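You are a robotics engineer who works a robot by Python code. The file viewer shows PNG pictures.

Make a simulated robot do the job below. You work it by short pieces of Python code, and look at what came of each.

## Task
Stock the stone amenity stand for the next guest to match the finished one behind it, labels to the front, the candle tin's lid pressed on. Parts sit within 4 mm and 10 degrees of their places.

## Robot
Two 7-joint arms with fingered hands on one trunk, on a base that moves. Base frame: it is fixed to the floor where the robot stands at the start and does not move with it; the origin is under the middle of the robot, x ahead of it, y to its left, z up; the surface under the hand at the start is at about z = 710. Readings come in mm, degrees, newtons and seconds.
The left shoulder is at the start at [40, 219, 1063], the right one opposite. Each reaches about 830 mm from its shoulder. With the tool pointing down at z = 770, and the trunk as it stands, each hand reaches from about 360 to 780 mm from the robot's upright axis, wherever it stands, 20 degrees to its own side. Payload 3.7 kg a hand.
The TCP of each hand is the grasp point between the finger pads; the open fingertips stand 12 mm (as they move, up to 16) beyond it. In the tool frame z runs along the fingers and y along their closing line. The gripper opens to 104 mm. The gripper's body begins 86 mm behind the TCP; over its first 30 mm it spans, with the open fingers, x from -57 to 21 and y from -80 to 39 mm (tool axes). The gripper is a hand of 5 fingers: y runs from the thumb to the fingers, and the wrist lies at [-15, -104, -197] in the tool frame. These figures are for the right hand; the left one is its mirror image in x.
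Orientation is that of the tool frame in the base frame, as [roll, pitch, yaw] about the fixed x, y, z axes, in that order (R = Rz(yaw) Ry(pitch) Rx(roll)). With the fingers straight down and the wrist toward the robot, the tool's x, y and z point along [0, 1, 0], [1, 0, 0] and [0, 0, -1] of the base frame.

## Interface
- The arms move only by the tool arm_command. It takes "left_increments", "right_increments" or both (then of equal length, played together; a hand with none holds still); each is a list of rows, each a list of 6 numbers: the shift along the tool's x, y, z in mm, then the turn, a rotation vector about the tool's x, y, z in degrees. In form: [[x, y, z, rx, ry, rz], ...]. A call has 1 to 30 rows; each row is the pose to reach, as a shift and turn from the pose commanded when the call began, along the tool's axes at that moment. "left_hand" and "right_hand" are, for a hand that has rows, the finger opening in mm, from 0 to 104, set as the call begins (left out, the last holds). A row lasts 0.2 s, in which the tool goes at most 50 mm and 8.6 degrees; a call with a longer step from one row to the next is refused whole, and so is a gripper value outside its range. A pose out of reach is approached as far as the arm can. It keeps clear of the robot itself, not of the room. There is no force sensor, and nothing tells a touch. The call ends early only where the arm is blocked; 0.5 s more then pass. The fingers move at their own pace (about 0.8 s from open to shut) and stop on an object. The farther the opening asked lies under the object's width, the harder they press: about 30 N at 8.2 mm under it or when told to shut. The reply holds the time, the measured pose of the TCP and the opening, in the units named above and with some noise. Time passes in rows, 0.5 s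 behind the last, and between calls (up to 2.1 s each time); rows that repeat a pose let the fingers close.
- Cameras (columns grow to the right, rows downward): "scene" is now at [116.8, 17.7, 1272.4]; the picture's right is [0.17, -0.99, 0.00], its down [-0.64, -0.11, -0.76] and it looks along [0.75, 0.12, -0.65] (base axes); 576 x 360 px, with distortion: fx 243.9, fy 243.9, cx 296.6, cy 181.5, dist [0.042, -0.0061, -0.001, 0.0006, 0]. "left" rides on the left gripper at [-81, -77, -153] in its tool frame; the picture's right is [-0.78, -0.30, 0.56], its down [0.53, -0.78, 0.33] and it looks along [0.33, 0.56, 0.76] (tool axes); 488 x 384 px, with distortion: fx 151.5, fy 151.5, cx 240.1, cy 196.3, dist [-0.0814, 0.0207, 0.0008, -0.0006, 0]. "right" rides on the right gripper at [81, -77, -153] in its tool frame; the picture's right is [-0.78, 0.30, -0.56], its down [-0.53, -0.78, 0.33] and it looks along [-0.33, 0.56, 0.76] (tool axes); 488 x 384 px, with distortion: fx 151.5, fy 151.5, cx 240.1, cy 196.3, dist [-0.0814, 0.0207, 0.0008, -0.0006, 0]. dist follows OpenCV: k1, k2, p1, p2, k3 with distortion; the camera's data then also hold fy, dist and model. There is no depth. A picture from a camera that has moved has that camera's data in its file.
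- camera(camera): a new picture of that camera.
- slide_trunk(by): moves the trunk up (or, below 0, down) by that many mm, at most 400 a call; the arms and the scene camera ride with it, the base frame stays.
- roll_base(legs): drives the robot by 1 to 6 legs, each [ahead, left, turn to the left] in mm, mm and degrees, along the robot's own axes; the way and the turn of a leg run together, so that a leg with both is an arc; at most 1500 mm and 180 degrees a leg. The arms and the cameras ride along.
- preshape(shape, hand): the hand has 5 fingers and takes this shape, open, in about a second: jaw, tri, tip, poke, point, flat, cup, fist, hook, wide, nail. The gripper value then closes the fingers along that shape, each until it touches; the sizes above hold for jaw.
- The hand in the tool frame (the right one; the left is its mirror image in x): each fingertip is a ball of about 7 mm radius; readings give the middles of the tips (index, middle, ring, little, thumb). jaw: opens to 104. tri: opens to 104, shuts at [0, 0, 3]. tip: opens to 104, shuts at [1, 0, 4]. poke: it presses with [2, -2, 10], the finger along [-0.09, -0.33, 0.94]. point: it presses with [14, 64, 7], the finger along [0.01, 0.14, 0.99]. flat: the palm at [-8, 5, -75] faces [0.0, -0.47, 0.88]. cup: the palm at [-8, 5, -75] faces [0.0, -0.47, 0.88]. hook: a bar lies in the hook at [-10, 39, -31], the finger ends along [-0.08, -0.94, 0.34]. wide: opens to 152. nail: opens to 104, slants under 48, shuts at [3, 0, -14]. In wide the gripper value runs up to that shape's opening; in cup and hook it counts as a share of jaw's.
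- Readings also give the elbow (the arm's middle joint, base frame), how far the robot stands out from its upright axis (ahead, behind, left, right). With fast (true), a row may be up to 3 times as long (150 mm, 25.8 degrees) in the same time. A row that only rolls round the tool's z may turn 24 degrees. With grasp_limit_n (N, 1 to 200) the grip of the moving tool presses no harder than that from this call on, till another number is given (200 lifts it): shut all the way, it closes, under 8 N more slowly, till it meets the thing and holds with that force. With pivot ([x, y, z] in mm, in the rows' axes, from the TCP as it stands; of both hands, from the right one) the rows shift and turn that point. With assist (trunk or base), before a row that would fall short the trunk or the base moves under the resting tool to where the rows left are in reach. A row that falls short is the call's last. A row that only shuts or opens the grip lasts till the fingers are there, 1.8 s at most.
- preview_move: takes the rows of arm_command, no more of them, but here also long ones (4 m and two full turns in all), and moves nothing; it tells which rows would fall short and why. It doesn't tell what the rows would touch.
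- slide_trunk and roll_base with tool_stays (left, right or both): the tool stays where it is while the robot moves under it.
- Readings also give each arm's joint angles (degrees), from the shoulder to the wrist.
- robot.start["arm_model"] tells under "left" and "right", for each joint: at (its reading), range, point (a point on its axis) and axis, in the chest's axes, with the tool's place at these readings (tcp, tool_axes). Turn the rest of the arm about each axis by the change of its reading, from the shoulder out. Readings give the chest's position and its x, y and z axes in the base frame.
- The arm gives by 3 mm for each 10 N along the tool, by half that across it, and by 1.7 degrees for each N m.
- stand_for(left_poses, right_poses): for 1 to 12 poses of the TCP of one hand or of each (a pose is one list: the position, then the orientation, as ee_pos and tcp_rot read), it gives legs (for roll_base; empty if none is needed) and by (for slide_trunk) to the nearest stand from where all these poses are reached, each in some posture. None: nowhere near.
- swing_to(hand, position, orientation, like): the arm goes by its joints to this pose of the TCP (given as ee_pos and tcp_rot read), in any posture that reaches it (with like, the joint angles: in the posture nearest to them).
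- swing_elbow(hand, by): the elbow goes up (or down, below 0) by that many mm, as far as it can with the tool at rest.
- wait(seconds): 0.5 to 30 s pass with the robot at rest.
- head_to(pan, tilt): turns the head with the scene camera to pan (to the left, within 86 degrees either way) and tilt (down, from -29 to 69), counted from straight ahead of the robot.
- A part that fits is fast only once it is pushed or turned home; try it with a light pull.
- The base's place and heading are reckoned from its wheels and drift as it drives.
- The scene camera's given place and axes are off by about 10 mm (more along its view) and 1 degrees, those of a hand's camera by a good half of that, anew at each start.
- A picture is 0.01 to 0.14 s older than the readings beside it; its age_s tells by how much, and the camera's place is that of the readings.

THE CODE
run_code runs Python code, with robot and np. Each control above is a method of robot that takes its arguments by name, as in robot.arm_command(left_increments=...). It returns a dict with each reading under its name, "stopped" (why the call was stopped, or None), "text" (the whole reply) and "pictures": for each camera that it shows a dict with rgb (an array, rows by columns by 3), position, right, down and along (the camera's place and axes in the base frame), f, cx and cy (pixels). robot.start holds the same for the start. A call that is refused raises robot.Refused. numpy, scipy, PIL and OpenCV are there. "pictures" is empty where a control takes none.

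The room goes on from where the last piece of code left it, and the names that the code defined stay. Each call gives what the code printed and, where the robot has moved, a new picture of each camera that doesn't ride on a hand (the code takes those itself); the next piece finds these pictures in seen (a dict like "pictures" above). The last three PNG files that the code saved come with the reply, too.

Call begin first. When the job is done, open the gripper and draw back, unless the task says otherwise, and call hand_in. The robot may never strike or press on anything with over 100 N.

Request:
begin()

```text
The code runs in /workdir/runs/start0.
t: 0.0
left_ee_pos: [374.8, 317.2, 1015.1]
left_tcp_rot: [-180.0, 0.1, 90.0]
left_opening: 103.5
left_shape: jaw
left_fingertips: [[-5.4, 58.0, 3.0], [10.6, 59.8, 3.7], [28.0, 59.0, -0.6], [43.0, 57.3, -18.5], [0.2, -59.0, 2.0]]
left_joint angles: [58.3, 70.5, -15.8, 130.1, 79.9, -106.6, 44.9]
left_elbow: [145.9, 515.8, 1019.1]
right_ee_pos: [601.8, -55.6, 987.3]
right_tcp_rot: [-179.9, 0.1, 90.0]
right_opening: 103.7
right_shape: jaw
right_fingertips: [[5.7, 58.4, 2.7], [-10.7, 58.9, 3.7], [-27.0, 58.7, 0.2], [-43.2, 57.3, -18.5], [-0.1, -58.8, 1.9]]
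right_joint angles: [92.1, 18.6, -69.6, 79.8, -123.7, 90.9, -125.2]
right_elbow: [346.7, -305.3, 1082.3]
trunk travel left (down, up): [-300.0, 171.0]
robot x, y, heading: [3.0, -0.7, 0.1]
stands out: [678.0, 398.0, 595.0, 376.0]
chest position: [1.3, 2.0, 1062.1]
chest axes: [[1.0, 0.0, -0.0017], [0.0, 1.0, -0.0014], [0.0017, 0.0014, 1.0]]
head pan, tilt: [9.5, 40.7]
at 0 s; pictures: scene
```

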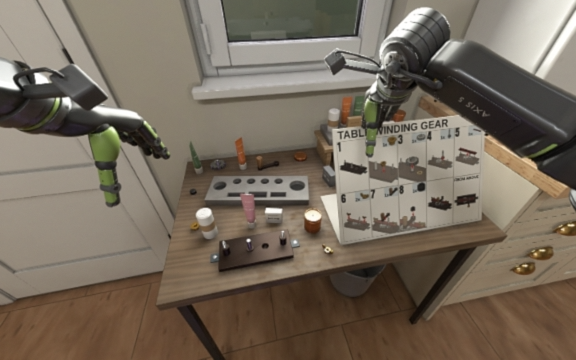

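```python
from PIL import Image
import cv2
print(robot.start.keys())
print(robot.start['text'])
print(robot.start['arm_model'])
def save(p,name,scale=3,crop=None):
    im=Image.fromarray(p['rgb'] if isinstance(p,dict) else p)
    if crop: im=im.crop(crop)
    im=im.resize((int(im.width*scale),int(im.height*scale)),Image.LANCZOS)
    im.save(name)
r=robot.camera(camera='scene'); s=r['pictures']['scene']
print({k:v for k,v in s.items() if k!='rgb'})
save(s,'a.png',5,(150,80,450,300))
r=robot.camera(camera='left'); save(r['pictures']['left'],'l.png',2.5)
r=robot.camera(camera='right'); save(r['pictures']['right'],'r.png',2.5)
```

```text
dict_keys(['stopped', 'text', 't', 'left_ee_pos', 'left_tcp_rot', 'left_opening', 'left_shape', 'left_fingertips', 'left_joint angles', 'left_elbow', 'right_ee_pos', 'right_tcp_rot', 'right_opening', 'right_shape', 'right_fingertips', 'right_joint angles', 'right_elbow', 'trunk travel left (down, up)', 'robot x, y, heading', 'stands out', 'chest position', 'chest axes', 'head pan, tilt', 'pictures', 'arm_model'])
t: 0.0
left_ee_pos: [374.8, 317.2, 1015.1]
left_tcp_rot: [-180.0, 0.1, 90.0]
left_opening: 103.5
left_shape: jaw
left_fingertips: [[-5.4, 58.0, 3.0], [10.6, 59.8, 3.7], [28.0, 59.0, -0.6], [43.0, 57.3, -18.5], [0.2, -59.0, 2.0]]
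left_joint angles: [58.3, 70.5, -15.8, 130.1, 79.9, -106.6, 44.9]
left_elbow: [145.9, 515.8, 1019.1]
right_ee_pos: [601.8, -55.6, 987.3]
right_tcp_rot: [-179.9, 0.1, 90.0]
right_opening: 103.7
right_shape: jaw
right_fingertips: [[5.7, 58.4, 2.7], [-10.7, 58.9, 3.7], [-27.0, 58.7, 0.2], [-43.2, 57.3, -18.5], [-0.1, -58.8, 1.9]]
right_joint angles: [92.1, 18.6, -69.6, 79.8, -123.7, 90.9, -125.2]
right_elbow: [346.7, -305.3, 1082.3]
trunk travel left (down, up): [-300.0, 171.0]
robot x, y, heading: [3.0, -0.7, 0.1]
stands out: [678.0, 398.0, 595.0, 376.0]
chest position: [1.3, 2.0, 1062.1]
chest axes: [[1.0, 0.0, -0.0017], [0.0, 1.0, -0.0014], [0.0017, 0.0014, 1.0]]
head pan, tilt: [9.5, 40.7]
{'left': {'at': [58.27, 70.46, -15.79, 130.07, 79.88, -106.55, 44.86], 'range': [[-66.0, 170.0], [-23.0, 147.0], [-147.0, 147.0], [2.0, 144.0], [-164.0, 164.0], [-115.0, 115.0], [-172.0, 172.0]], 'point': [[38.2, 149.2, 0.9], [38.2, 217.7, 1.0], [65.3, 307.4, -15.6], [143.0, 514.8, -40.6], [191.4, 464.6, 25.1], [265.0, 329.8, 151.8], [298.2, 329.9, 107.9]], 'axis': [[0.0, -1.0, -0.0014], [0.5246, -0.0012, 0.8514], [-0.2847, -0.9427, 0.1741], [0.6294, -0.3209, -0.7078], [-0.37, 0.6772, -0.636], [-0.5621, -0.7082, -0.4271], [-0.6037, -0.0017, 0.7972]], 'slides': [False, False, False, False, False, False, False], 'tcp': [369.9, 315.2, -45.3], 'tool_axes': [[-0.0003, 1.0, 0.0019], [1.0, 0.0003, 0.0023], [0.0023, 0.0019, -1.0]]}, 'right': {'at': [92.07, 18.65, -69.6, 79.77, -123.68, 90.89, -125.17], 'range': [[-66.0, 170.0], [-23.0, 147.0], [-147.0, 147.0], [2.0, 144.0], [-164.0, 164.0], [-115.0, 115.0], [-172.0, 172.0]], 'point': [[38.2, -152.1, 0.4], [38.2, -220.6, 0.3], [128.3, -251.0, 3.7], [344.3, -304.3, 18.8], [404.1, -237.2, 52.0], [493.7, -74.6, 124.0], [526.9, -74.5, 80.1]], 'axis':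 [[0.0, -1.0, -0.0014], [0.0377, 0.0014, -0.9993], [0.9468, -0.3198, 0.0353], [-0.1467, -0.3316, 0.9319], [0.4499, 0.8167, 0.3614], [-0.6517, 0.5769, -0.4924], [0.6036, 0.0014, -0.7973]], 'slides': [False, False, False, False, False, False, False], 'tcp': [598.5, -59.3, -73.0], 'tool_axes': [[0.0, 1.0, 0.0018], [1.0, 0.0, 0.0022], [0.0022, 0.0018, -1.0]]}}
{'position': array([ 116.8,   17.7, 1272.4]), 'right': array([ 0.1659, -0.9861,  0.0011]), 'down': array([-0.6447, -0.1093, -0.7566]), 'along': array([ 0.7462,  0.1248, -0.6539]), 'f': 243.9, 'cx': 296.6, 'cy': 181.5, 'fy': 243.9, 'dist': array([ 0.042 , -0.0061, -0.001 ,  0.0006,  0.    ]), 'model': 'radial', 'age_s': 0.052}
at 0 s; pictures: a.png, l.png, r.png
```

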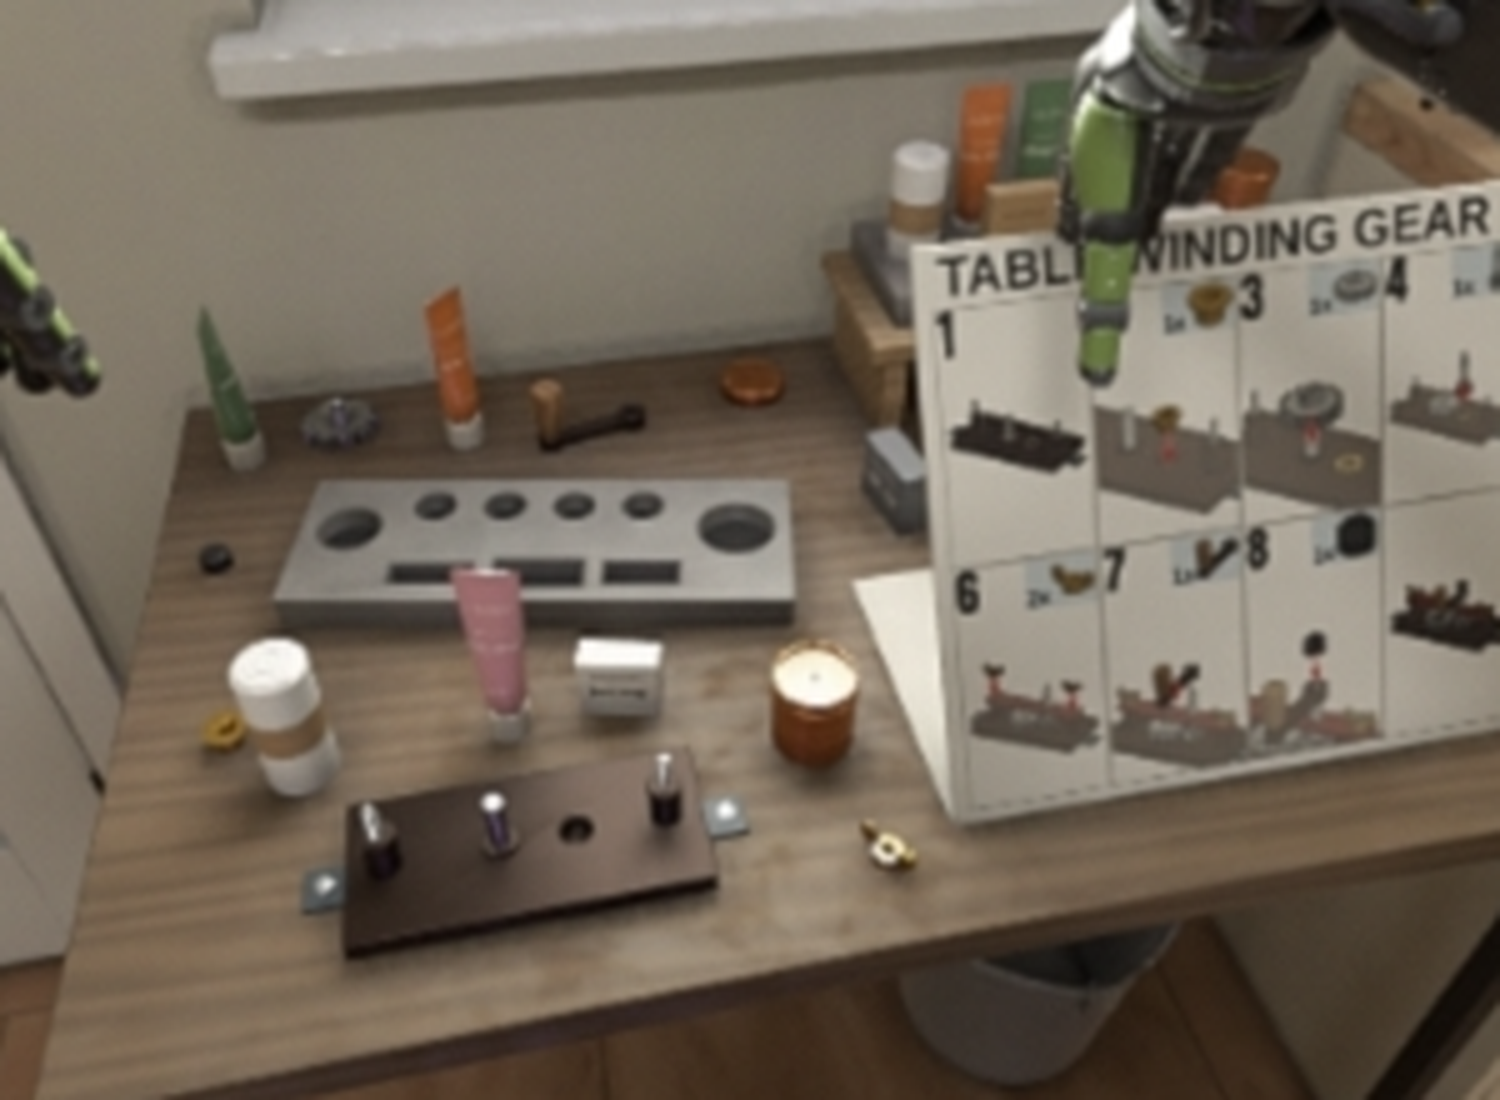

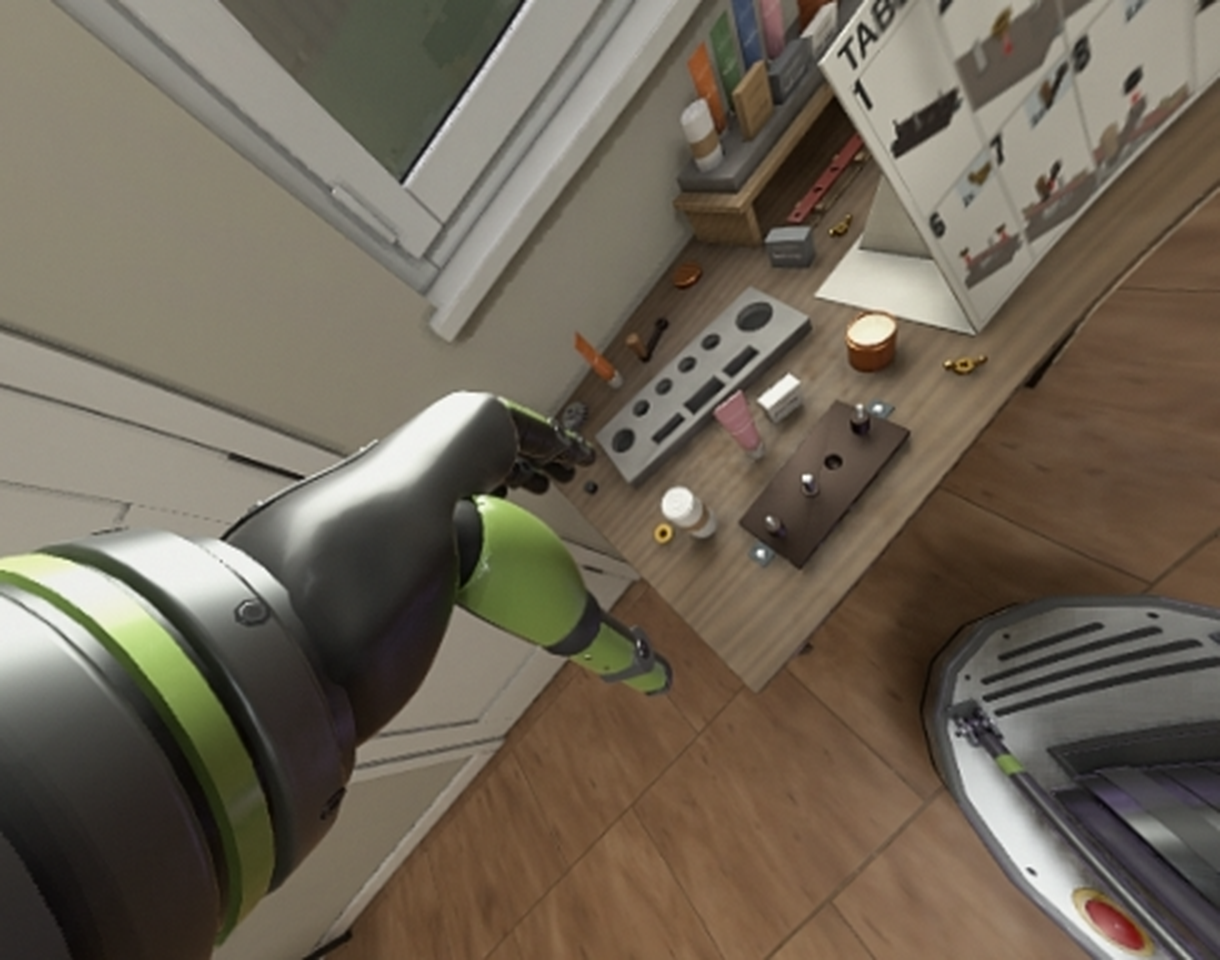

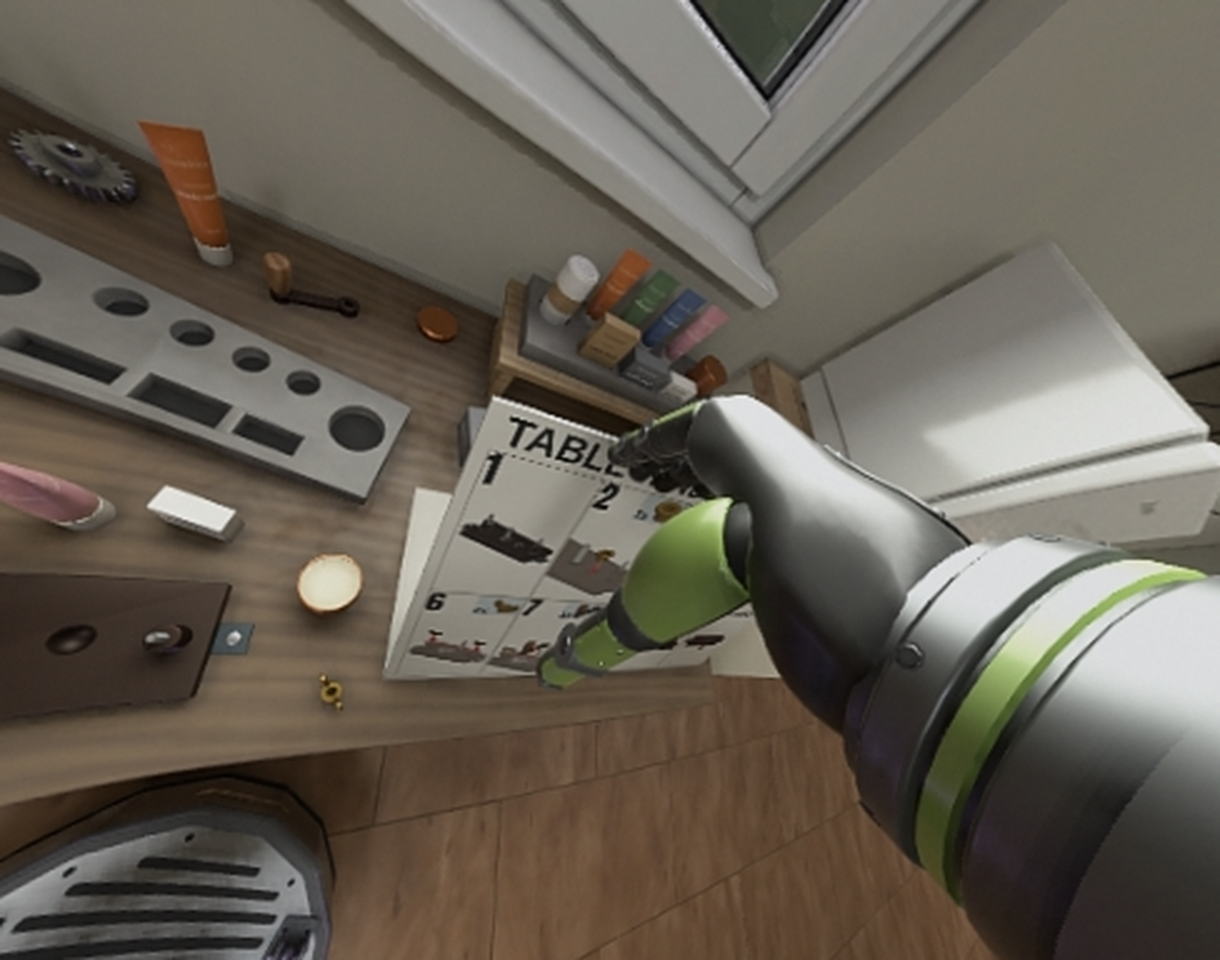

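```python
from scipy.spatial.transform import Rotation as Rot
np.set_printoptions(precision=1,suppress=True)
def KD(p):
    return np.array([[p['f'],0,p['cx']],[0,p.get('fy',p['f']),p['cy']],[0,0,1.]]), np.array(p['dist'],float)
def Rc(p): return np.array([p['right'],p['down'],p['along']],float).T
def ray(p,uv):
    K,D=KD(p)
    x=cv2.undistortPointsIter(np.array([[uv]],float),K,D,None,None,(3,100,1e-9))[0,0]
    d=Rc(p)@np.array([x[0],x[1],1.]); return np.array(p['position'],float),d/np.linalg.norm(d)
def onz(p,uv,z):
    o,d=ray(p,uv); return o+d*(z-o[2])/d[2]
def proj(p,X):
    K,D=KD(p); X=np.atleast_2d(np.array(X,float))
    Xc=(X-np.array(p['position']))@Rc(p)
    return cv2.projectPoints(Xc,np.zeros(3),np.zeros(3),K,D)[0][:,0]
def tri(obs):
    A=np.zeros((3,3));b=np.zeros(3);rs=[]
    for p,uv in obs:
        o,d=ray(p,uv);M=np.eye(3)-np.outer(d,d);A+=M;b+=M@o;rs.append((o,M))
    X=np.linalg.solve(A,b)
    return X,[round(float(np.linalg.norm(M@(X-o))),1) for o,M in rs]
def cam(n): return robot.camera(camera=n)['pictures'][n]
S0=cam('scene');L0=cam('left');R0=cam('right')
def sc(u,v): return (150+u/5-0.4,80+v/5-0.4)
def h(u,v,s=2.5): return ((u+.5)/s-.5,(v+.5)/s-.5)
print('wing nut',tri([(S0,sc(888,848)),(L0,h(964,365)),(R0,h(330,691))]))
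print('lid',tri([(S0,sc(752,378)),(L0,h(686,273)),(R0,h(438,323))]))
print('candle top',tri([(S0,sc(815,677)),(L0,h(872,328)),(R0,h(329,582))]))
print('stand FR corner top',tri([(S0,sc(794,597)),(L0,h(811,320)),(R0,h(367,498))]))
print('stand BR corner top',tri([(S0,sc(790,480)),(L0,h(752,288)),(R0,h(411,410))]))
print('sign TL',tri([(S0,sc(913,246)),(L0,h(820,63)),(R0,h(493,397))]))
print('sign BL',tri([(S0,sc(955,824)),(L0,h(977,333)),(R0,h(385,678))]))
print('orange top',tri([(S0,sc(440,295)),(L0,h(577,339)),(R0,h(170,125))]))
print('ref bottle top',tri([(S0,sc(921,155)),(L0,h(694,112)),(R0,h(582,268))]))
for n,uv in dict(tableFL=(158,305),tableFR=(505,237),tableBL=sc(190,405),green=sc(245,465),orange=sc(465,440),bottle=sc(300,775),pink=sc(508,735),wbox=sc(620,712),gbox=sc(895,520)).items(): print(n,onz(S0,uv,710))
```

```text
wing nut (array([491.2,   2.9, 725.2]), [3.6, 4.5, 7.9])
lid (array([886.9, 136.9, 737.2]), [4.8, 1.9, 6.7])
candle top (array([562.7,  50.5, 769.9]), [3.4, 4.4, 7.5])
stand FR corner top (array([646.6,  71.5, 741.9]), [2.0, 5.4, 6.4])
stand BR corner top (array([752.6,  90.3, 747.1]), [4.0, 4.4, 7.1])
sign TL (array([647.5,  24. , 984. ]), [3.8, 3.3, 4.7])
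sign BL (array([515.8, -31.8, 720.1]), [3.2, 4.1, 7.1])
orange top (array([786.8, 329.7, 847.1]), [1.2, 4.7, 5.9])
ref bottle top (array([911.9,  28.8, 911.6]), [5.4, 2.8, 7.0])
tableFL [298.7 356.2 710. ]
tableFR [ 624.3 -474.5  710. ]
tableBL [809.8 562.2 710. ]
green [747.5 486.5 710. ]
orange [803.5 338.8 710. ]
bottle [493.3 327.6 710. ]
pink [539.4 221.6 710. ]
wbox [566.7 161.7 710. ]
gbox [766.2  13.1 710. ]
at 0 s; pictures: none, as the robot has not moved
```

```python
ST={}
def upd(r):
    ST.update({k:v for k,v in r.items() if k!='pictures'})
    if r.get('stopped'): print('STOPPED:',r['stopped'])
    return r
upd(robot.start)
def pose(hd):
    return np.array(ST[hd+'_ee_pos'],float), Rot.from_euler('xyz',ST[hd+'_tcp_rot'],degrees=True).as_matrix()
def eul(R): return Rot.from_matrix(R).as_euler('xyz',degrees=True)
def show(hd=None):
    for k in ([hd] if hd else ['left','right']):
        print(k,ST[k+'_ee_pos'],ST[k+'_tcp_rot'],'open',ST[k+'_opening'],'J',ST[k+'_joint angles'],'elb',ST[k+'_elbow'])
    print('t',ST['t'],'base',ST['robot x, y, heading'],'trunk',ST['trunk travel left (down, up)'])
r=upd(robot.slide_trunk(by=165)); print(r['text'])
r=upd(robot.head_to(pan=-5,tilt=45))
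S1=cam('scene');R1=cam('right');L1=cam('left')
save(S1,'a.png',2.5);save(R1,'r.png',2.5);save(L1,'l.png',2.5)
```

```text
t: 2.6
left_ee_pos: [373.8, 318.2, 1178.8]
left_tcp_rot: [-180.0, 0.1, 90.0]
left_opening: 103.5
left_shape: jaw
left_fingertips: [[-5.4, 58.0, 3.0], [10.6, 59.8, 3.7], [28.0, 59.0, -0.6], [43.0, 57.3, -18.5], [0.2, -59.0, 2.0]]
left_joint angles: [58.4, 70.7, -15.7, 130.3, 80.2, -106.6, 45.1]
left_elbow: [143.5, 516.4, 1186.0]
right_ee_pos: [601.4, -57.0, 1152.1]
right_tcp_rot: [-179.9, 0.1, 90.0]
right_opening: 103.7
right_shape: jaw
right_fingertips: [[5.7, 58.4, 2.7], [-10.7, 58.9, 3.7], [-27.0, 58.7, 0.2], [-43.2, 57.3, -18.5], [-0.1, -58.8, 1.9]]
right_joint angles: [92.2, 18.7, -69.7, 79.9, -123.5, 91.0, -125.1]
right_elbow: [344.9, -302.8, 1245.4]
trunk travel left (down, up): [-465.0, 6.0]
robot x, y, heading: [3.0, -0.7, 0.1]
stands out: [678.0, 294.0, 595.0, 376.0]
chest position: [2.7, 0.8, 1226.6]
chest axes: [[1.0, 0.0, -0.0025], [0.0, 1.0, -0.0014], [0.0025, 0.0014, 1.0]]
head pan, tilt: [9.5, 40.7]
at 4 s; pictures: scene, a.png, r.png, l.png
```

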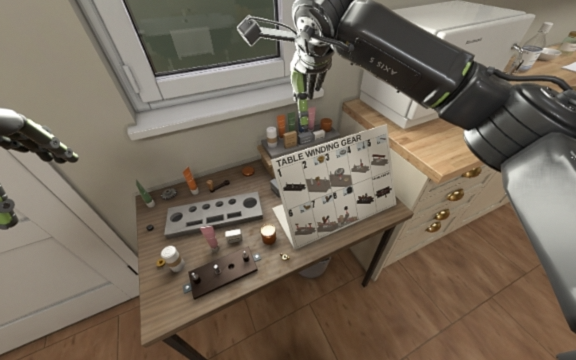

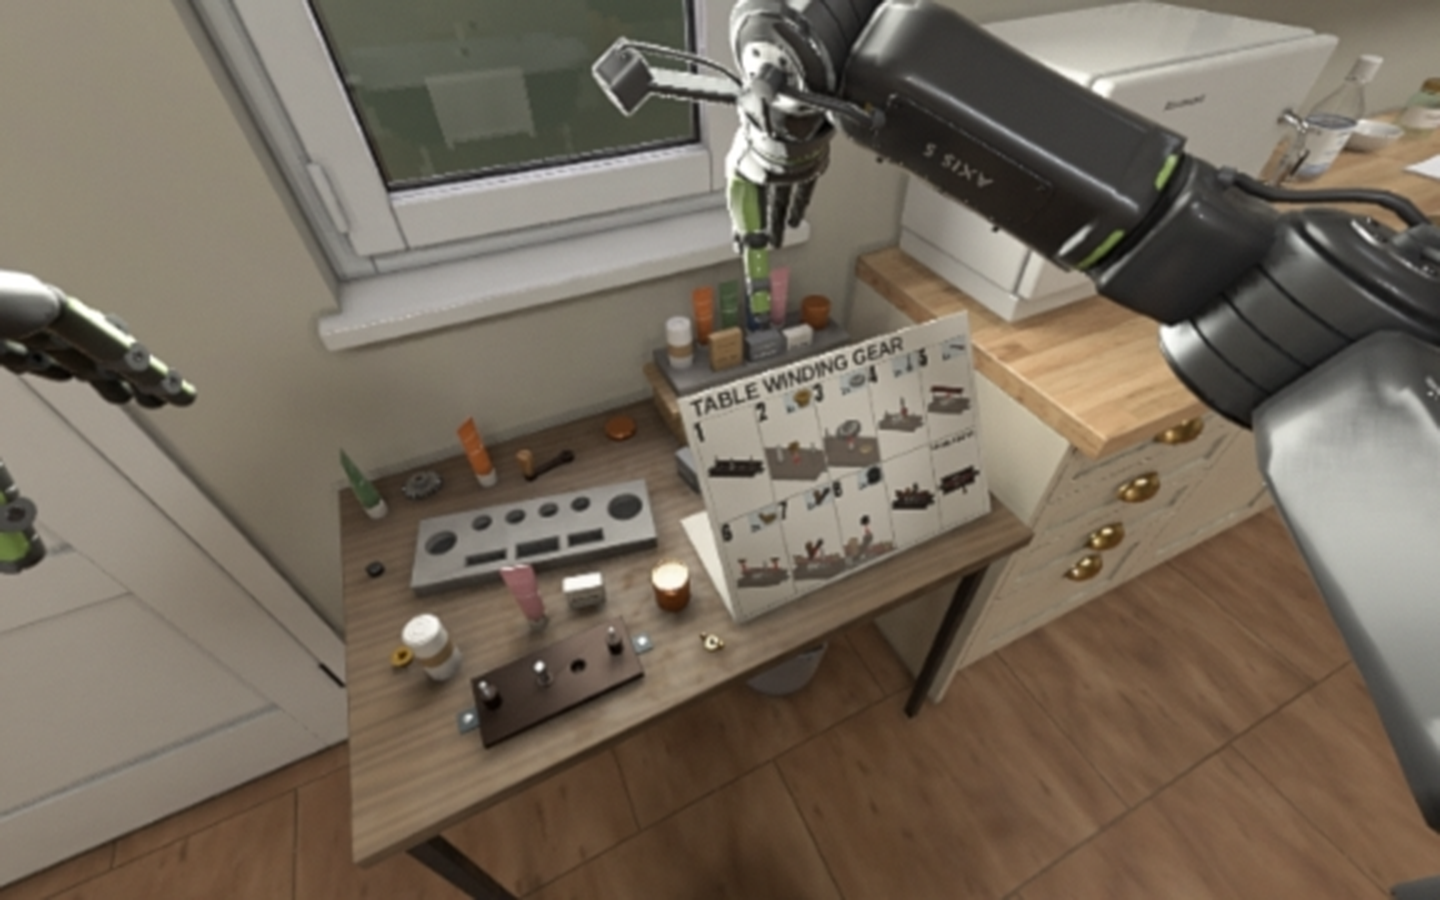

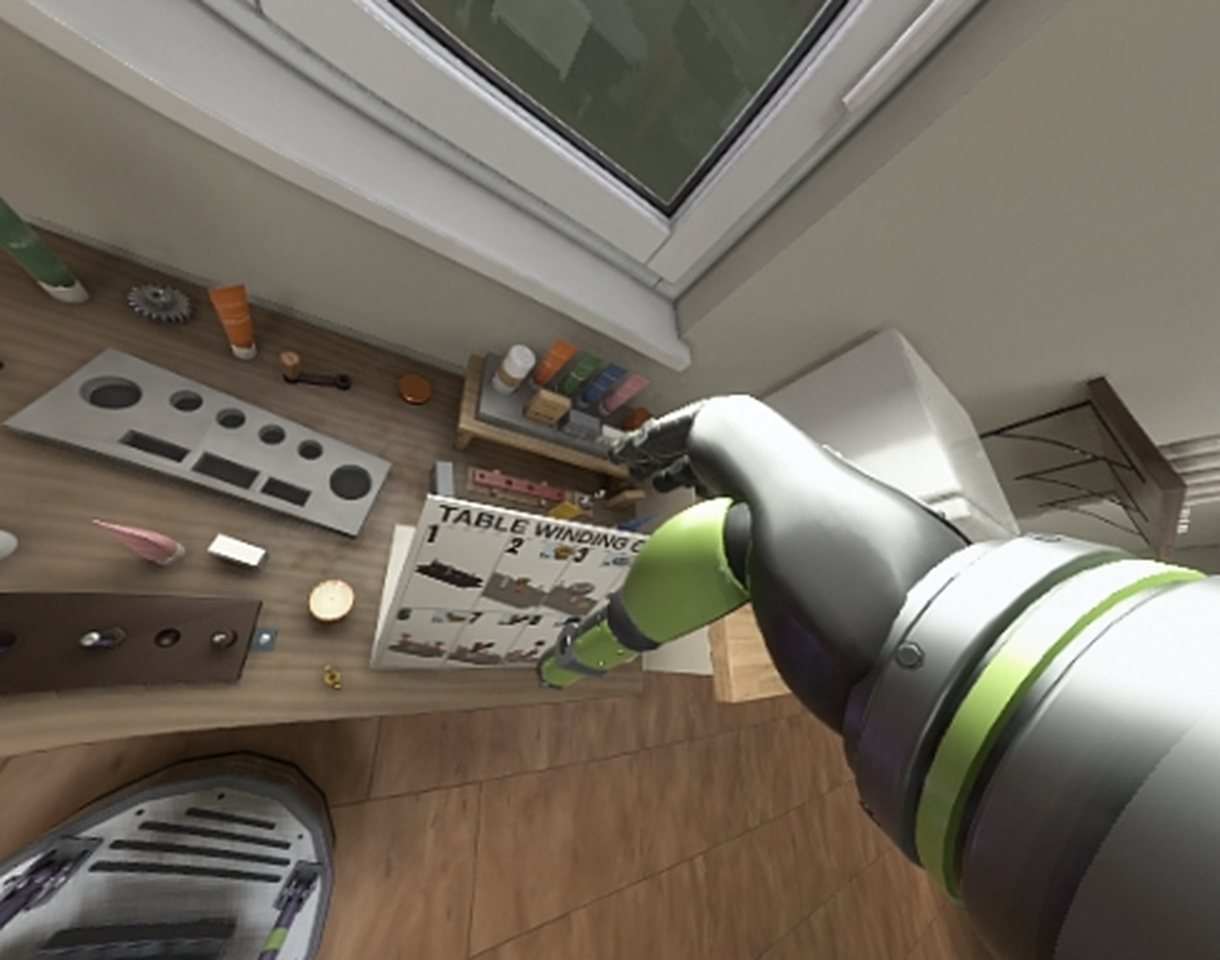

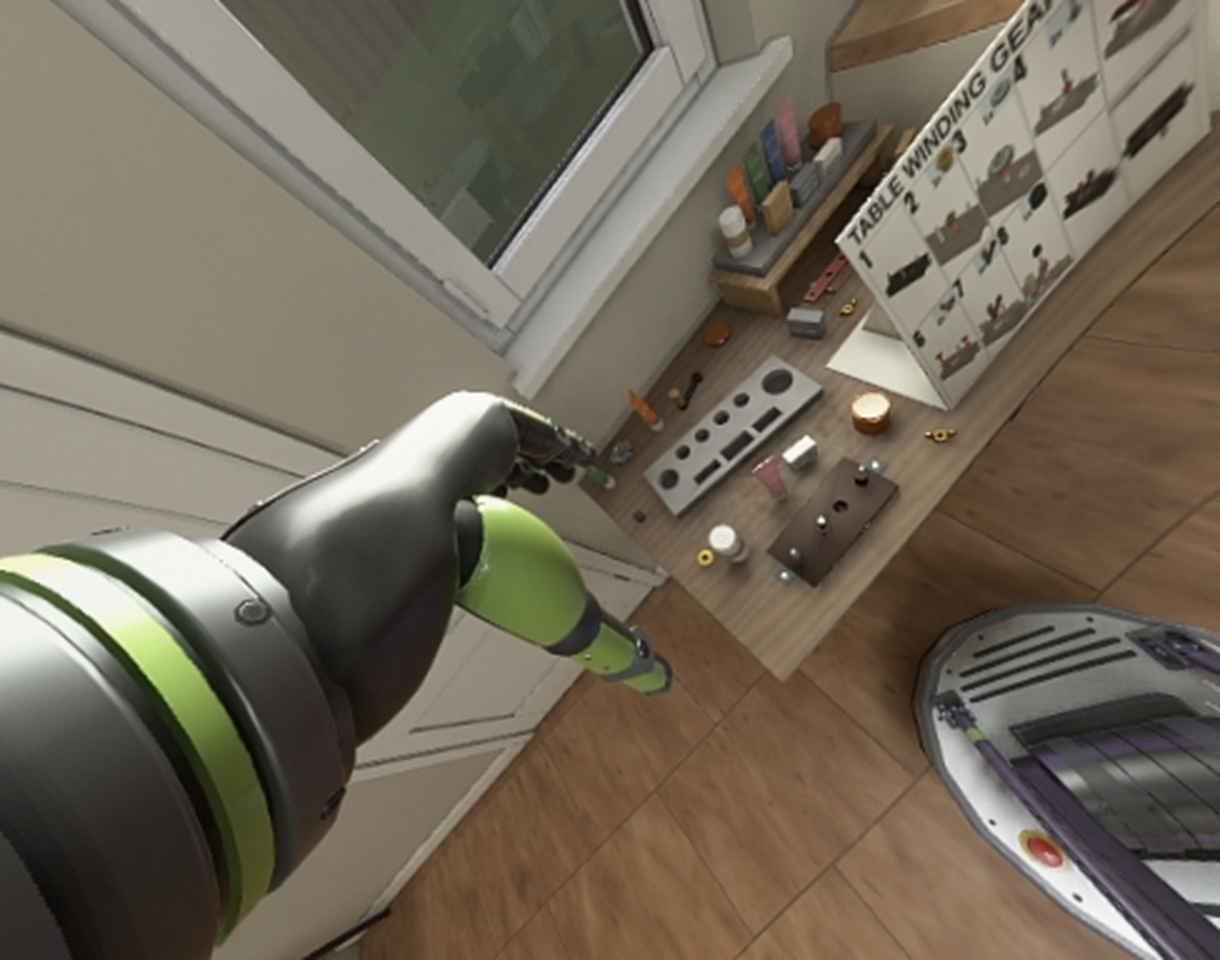

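```python
print('sill R',tri([(S1,h(808,224)),(R1,h(692,350)),(L1,h(790,38))]))
print('sill L',tri([(S1,h(322,318)),(L1,h(514,378)),(S0,sc(212,45)),(L0,h(430,320))]))
print('sign TR',tri([(S1,h(966,313)),(S0,(482,115))]))
print('sign TL',tri([(S1,h(680,395)),(L1,h(836,239)),(R1,h(430,494)),(S0,sc(913,246)),(L0,h(820,63)),(R0,h(493,397))]))
def RY(yaw,tilt=0,side=0):
    # fingers down; yaw = heading of tool y (thumb->fingers); tilt>0 leans the fingertips forward (along heading); side about heading
    R0_=np.array([[0,1,0],[1,0,0],[0,0,-1.]]).T
    return Rot.from_euler('z',yaw,degrees=True).as_matrix()@Rot.from_euler('x',side,degrees=True).as_matrix()@Rot.from_euler('y',-tilt,degrees=True).as_matrix()@R0_
def rows_for(hd,wps,v=30,w=7,hold=0):
    p0,R0_=pose(hd); rows=[]; p,R=p0,R0_
    for q,Q in wps:
        q=p if q is None else np.array(q,float); Q=R if Q is None else Q
        rv=Rot.from_matrix(R.T@Q).as_rotvec()
        n=max(1,int(np.ceil(max(np.linalg.norm(q-p)/v,np.degrees(np.linalg.norm(rv))/w))))
        for i in range(1,n+1):
            pi=p+(q-p)*i/n; Ri=R@Rot.from_rotvec(rv*i/n).as_matrix()
            rows.append((pi,Ri))
        p,R=q,Q
    rows+= [rows[-1]]*hold
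    return rows
def incs(p0,R0_,rows):
    return [[float(x) for x in list(R0_.T@(p-p0))+list(Rot.from_matrix(R0_.T@R).as_rotvec(degrees=True))] for p,R in rows]
CMD={}
def cmdpose(hd):
    p,R=pose(hd)
    if hd in CMD:
        pc,Rc_=CMD[hd]
        return pc,Rc_
    return p,R
def path(hd,wps,v=30,w=7,hold=0,op=None,quiet=False,**kw):
    rows=rows_for(hd,wps,v,w,hold)
    for i in range(0,len(rows),30):
        p0,R0_=pose(hd)
        a={hd+'_increments':incs(p0,R0_,rows[i:i+30])}
        if op is not None: a[hd+'_hand']=op
        r=upd(robot.arm_command(**a,**kw))
        p,R=pose(hd); pe,Re=rows[min(i+29,len(rows)-1)]
        e=p-pe; er=np.degrees(np.linalg.norm(Rot.from_matrix(R.T@Re).as_rotvec()))
        if r['stopped'] or np.linalg.norm(e)>6 or er>3:
            print('!! err',e,er); print(r['text'][:600]); return False
    if not quiet: print(hd,'at',p,'err',e,round(er,1),'open',ST[hd+'_opening'])
    return True
def go(hd,p=None,R=None,**kw): return path(hd,[(p,R)],**kw)
def prev(hd,wps):
    p0,R0_=pose(hd)
    r=robot.preview_move(**{hd+'_increments':incs(p0,R0_,[(np.array(p,float),R) for p,R in wps])})
    print(r['text']); return r
prev('right',[([760,-200,1150],RY(0))])
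```

```text
sill R (array([1080.5, -189.5,  988.1]), [11.2, 23.4, 12.5])
sill L (array([832.7, 463.1, 991.4]), [2.0, 8.9, 9.8, 0.9])
sign TR (array([ 827.5, -379. ,  962.7]), [2.1, 2.1])
sign TL (array([650.8,  23.1, 984.6]), [7.1, 4.5, 9.5, 2.5, 5.5, 5.6])
right hand would fall short: row 1 (row 1: joint 7 at its end (1 is at the shoulder); short by 23.0 mm and 0.0 degrees; no clear posture reaches the last pose from here; it does with the base 100.0 mm ahead and 0.0 to the left; it does with the tool turned by [21.0, -21.0, 0.0] degrees about the base axes; with assist the robot looks for a place from which the rows are in reach)
right fingertips at the last pose, as now bent (base frame): [[817.0, -195.0, 1148.0], [818.0, -212.0, 1147.0], [818.0, -229.0, 1150.0], [816.0, -244.0, 1169.0], [700.0, -201.0, 1148.0]]
at 4 s; pictures: scene
```

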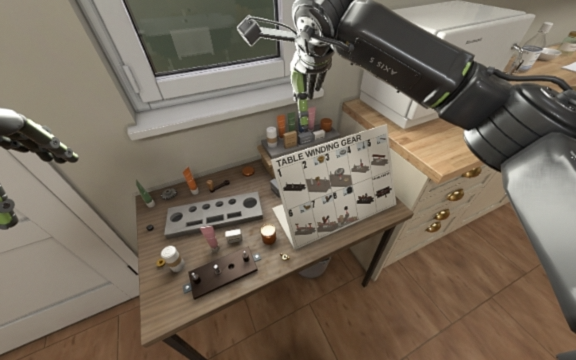

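```python
for p,R in [([720,-150,1140],RY(-45)),([720,-150,1140],RY(-80)),([760,-200,1140],RY(-45,20)),([800,-200,1140],RY(0,20)),([800,-180,1140],RY(-30,20))]:
    print(p); prev('right',[(p,R)])
```

```text
[720, -150, 1140]
right hand would fall short: row 1 (row 1: the arm is stretched; short by 8.0 mm and 2.0 degrees; no clear posture reaches the last pose from here; it does with the base 100.0 mm ahead and 0.0 to the left; it does with the tool turned by [0.0, -15.0, 0.0] degrees about the base axes; with assist the robot looks for a place from which the rows are in reach)
right fingertips at the last pose, as now bent (base frame): [[764.0, -187.0, 1137.0], [753.0, -200.0, 1136.0], [741.0, -212.0, 1140.0], [729.0, -221.0, 1159.0], [677.0, -109.0, 1138.0]]
[720, -150, 1140]
right hand would fall short: row 1 (row 1: the arm is stretched; short by 43.0 mm and 23.0 degrees; no clear posture reaches the last pose from here; it does with the base 200.0 mm ahead and 0.0 to the left; with assist the robot looks for a place from which the rows are in reach)
right fingertips at the last pose, as now bent (base frame): [[735.0, -207.0, 1137.0], [719.0, -211.0, 1136.0], [702.0, -214.0, 1140.0], [687.0, -214.0, 1159.0], [709.0, -92.0, 1139.0]]
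[760, -200, 1140]
every row is in reach
right fingertips at the last pose, as now bent (base frame): [[803.0, -236.0, 1157.0], [792.0, -249.0, 1157.0], [779.0, -260.0, 1161.0], [762.0, -264.0, 1178.0], [720.0, -162.0, 1118.0]]
[800, -200, 1140]
every row is in reach
right fingertips at the last pose, as now bent (base frame): [[855.0, -195.0, 1158.0], [856.0, -212.0, 1157.0], [855.0, -229.0, 1161.0], [846.0, -244.0, 1178.0], [744.0, -201.0, 1118.0]]
[800, -180, 1140]
right hand would fall short: row 1 (row 1: the arm is stretched; short by 14.0 mm and 2.0 degrees; no clear posture reaches the last pose from here; it does with the base 100.0 mm ahead and 0.0 to the left; it does with the tool turned by [7.0, -28.0, 7.0] degrees about the base axes; with assist the robot looks for a place from which the rows are in reach)
right fingertips at the last pose, as now bent (base frame): [[850.0, -203.0, 1158.0], [843.0, -219.0, 1157.0], [833.0, -233.0, 1161.0], [818.0, -241.0, 1178.0], [752.0, -153.0, 1118.0]]
at 4 s; pictures: scene
```

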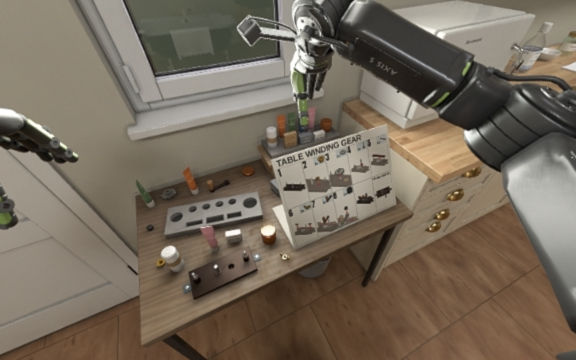

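```python
go('right',[760,-200,1120],RY(-45,20)); show('right')
R2=cam('right'); save(R2,'r.png',3)
```

```text
right at [ 761.3 -199.4 1118. ] err [ 1.3  0.6 -2. ] 0.3 open 103.5
right [761.3, -199.4, 1118.0] [160.0, -0.3, 45.1] open 103.5 J [93.3, 0.0, -86.3, 24.6, -146.2, 75.4, -104.9] elb [356.1, -197.0, 1246.5]
t 6.0 base [3.0, -0.7, 0.1] trunk [-465.0, 6.0]
at 6 s; pictures: scene, r.png
```

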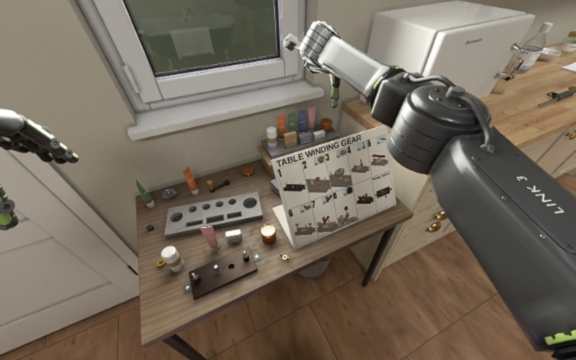

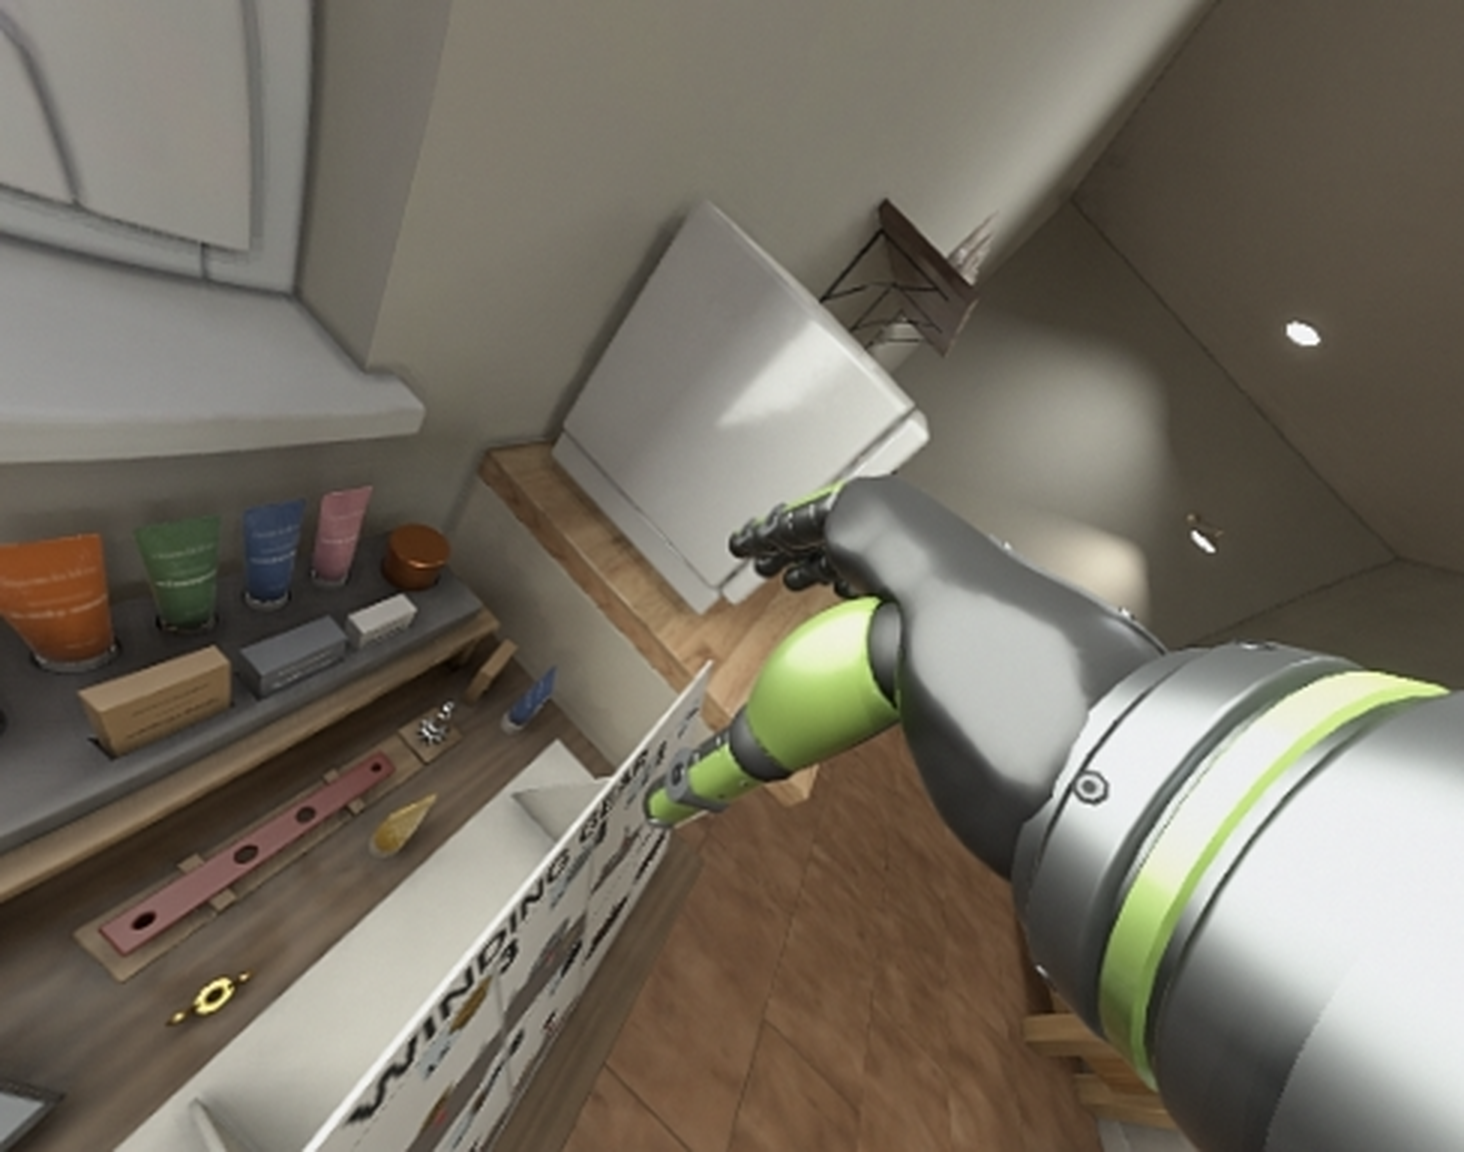

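```python
save(R2,'a.png',8,(100,140,260,300))
TH=np.radians(21.4); U=np.array([np.cos(TH),np.sin(TH),0]);V=np.array([-np.sin(TH),np.cos(TH),0])
def uv(X): X=np.array(X); return np.array([X@U,X@V,X[2]])
def xy(u,v,z): return U*u+V*v+np.array([0,0,z])
for n,q in dict(blue=(512,725),tan=(476,695),yellow=(385,848),signbase=(557,742),gear=(433,730)).items():
    X=onz(R2,h(*q,3),718);print(n,X,uv(X))
go('right',[750,-290,1100],RY(-30,10)); show('right')
R3=cam('right'); save(R3,'r.png',3)
```

```text
blue [ 887.5 -304.6  718. ] [ 715.2 -607.4  718. ]
tan [ 934.1 -277.4  718. ] [ 768.5 -599.1  718. ]
yellow [ 811.4 -157.4  718. ] [ 698.  -442.6  718. ]
signbase [ 851.1 -348.9  718. ] [ 665.1 -635.3  718. ]
gear [ 906.2 -223.3  718. ] [ 762.3 -538.6  718. ]
right at [ 750.5 -292.6 1100.5] err [ 0.5 -2.6  0.5] 0.3 open 103.5
right [750.5, -292.6, 1100.5] [169.9, 0.3, 60.1] open 103.5 J [91.8, 21.7, -80.8, 42.5, -133.8, 68.3, -124.9] elb [344.2, -316.8, 1242.7]
t 7.3 base [3.0, -0.7, 0.1] trunk [-465.0, 6.0]
at 7 s; pictures: scene, a.png, r.png
```

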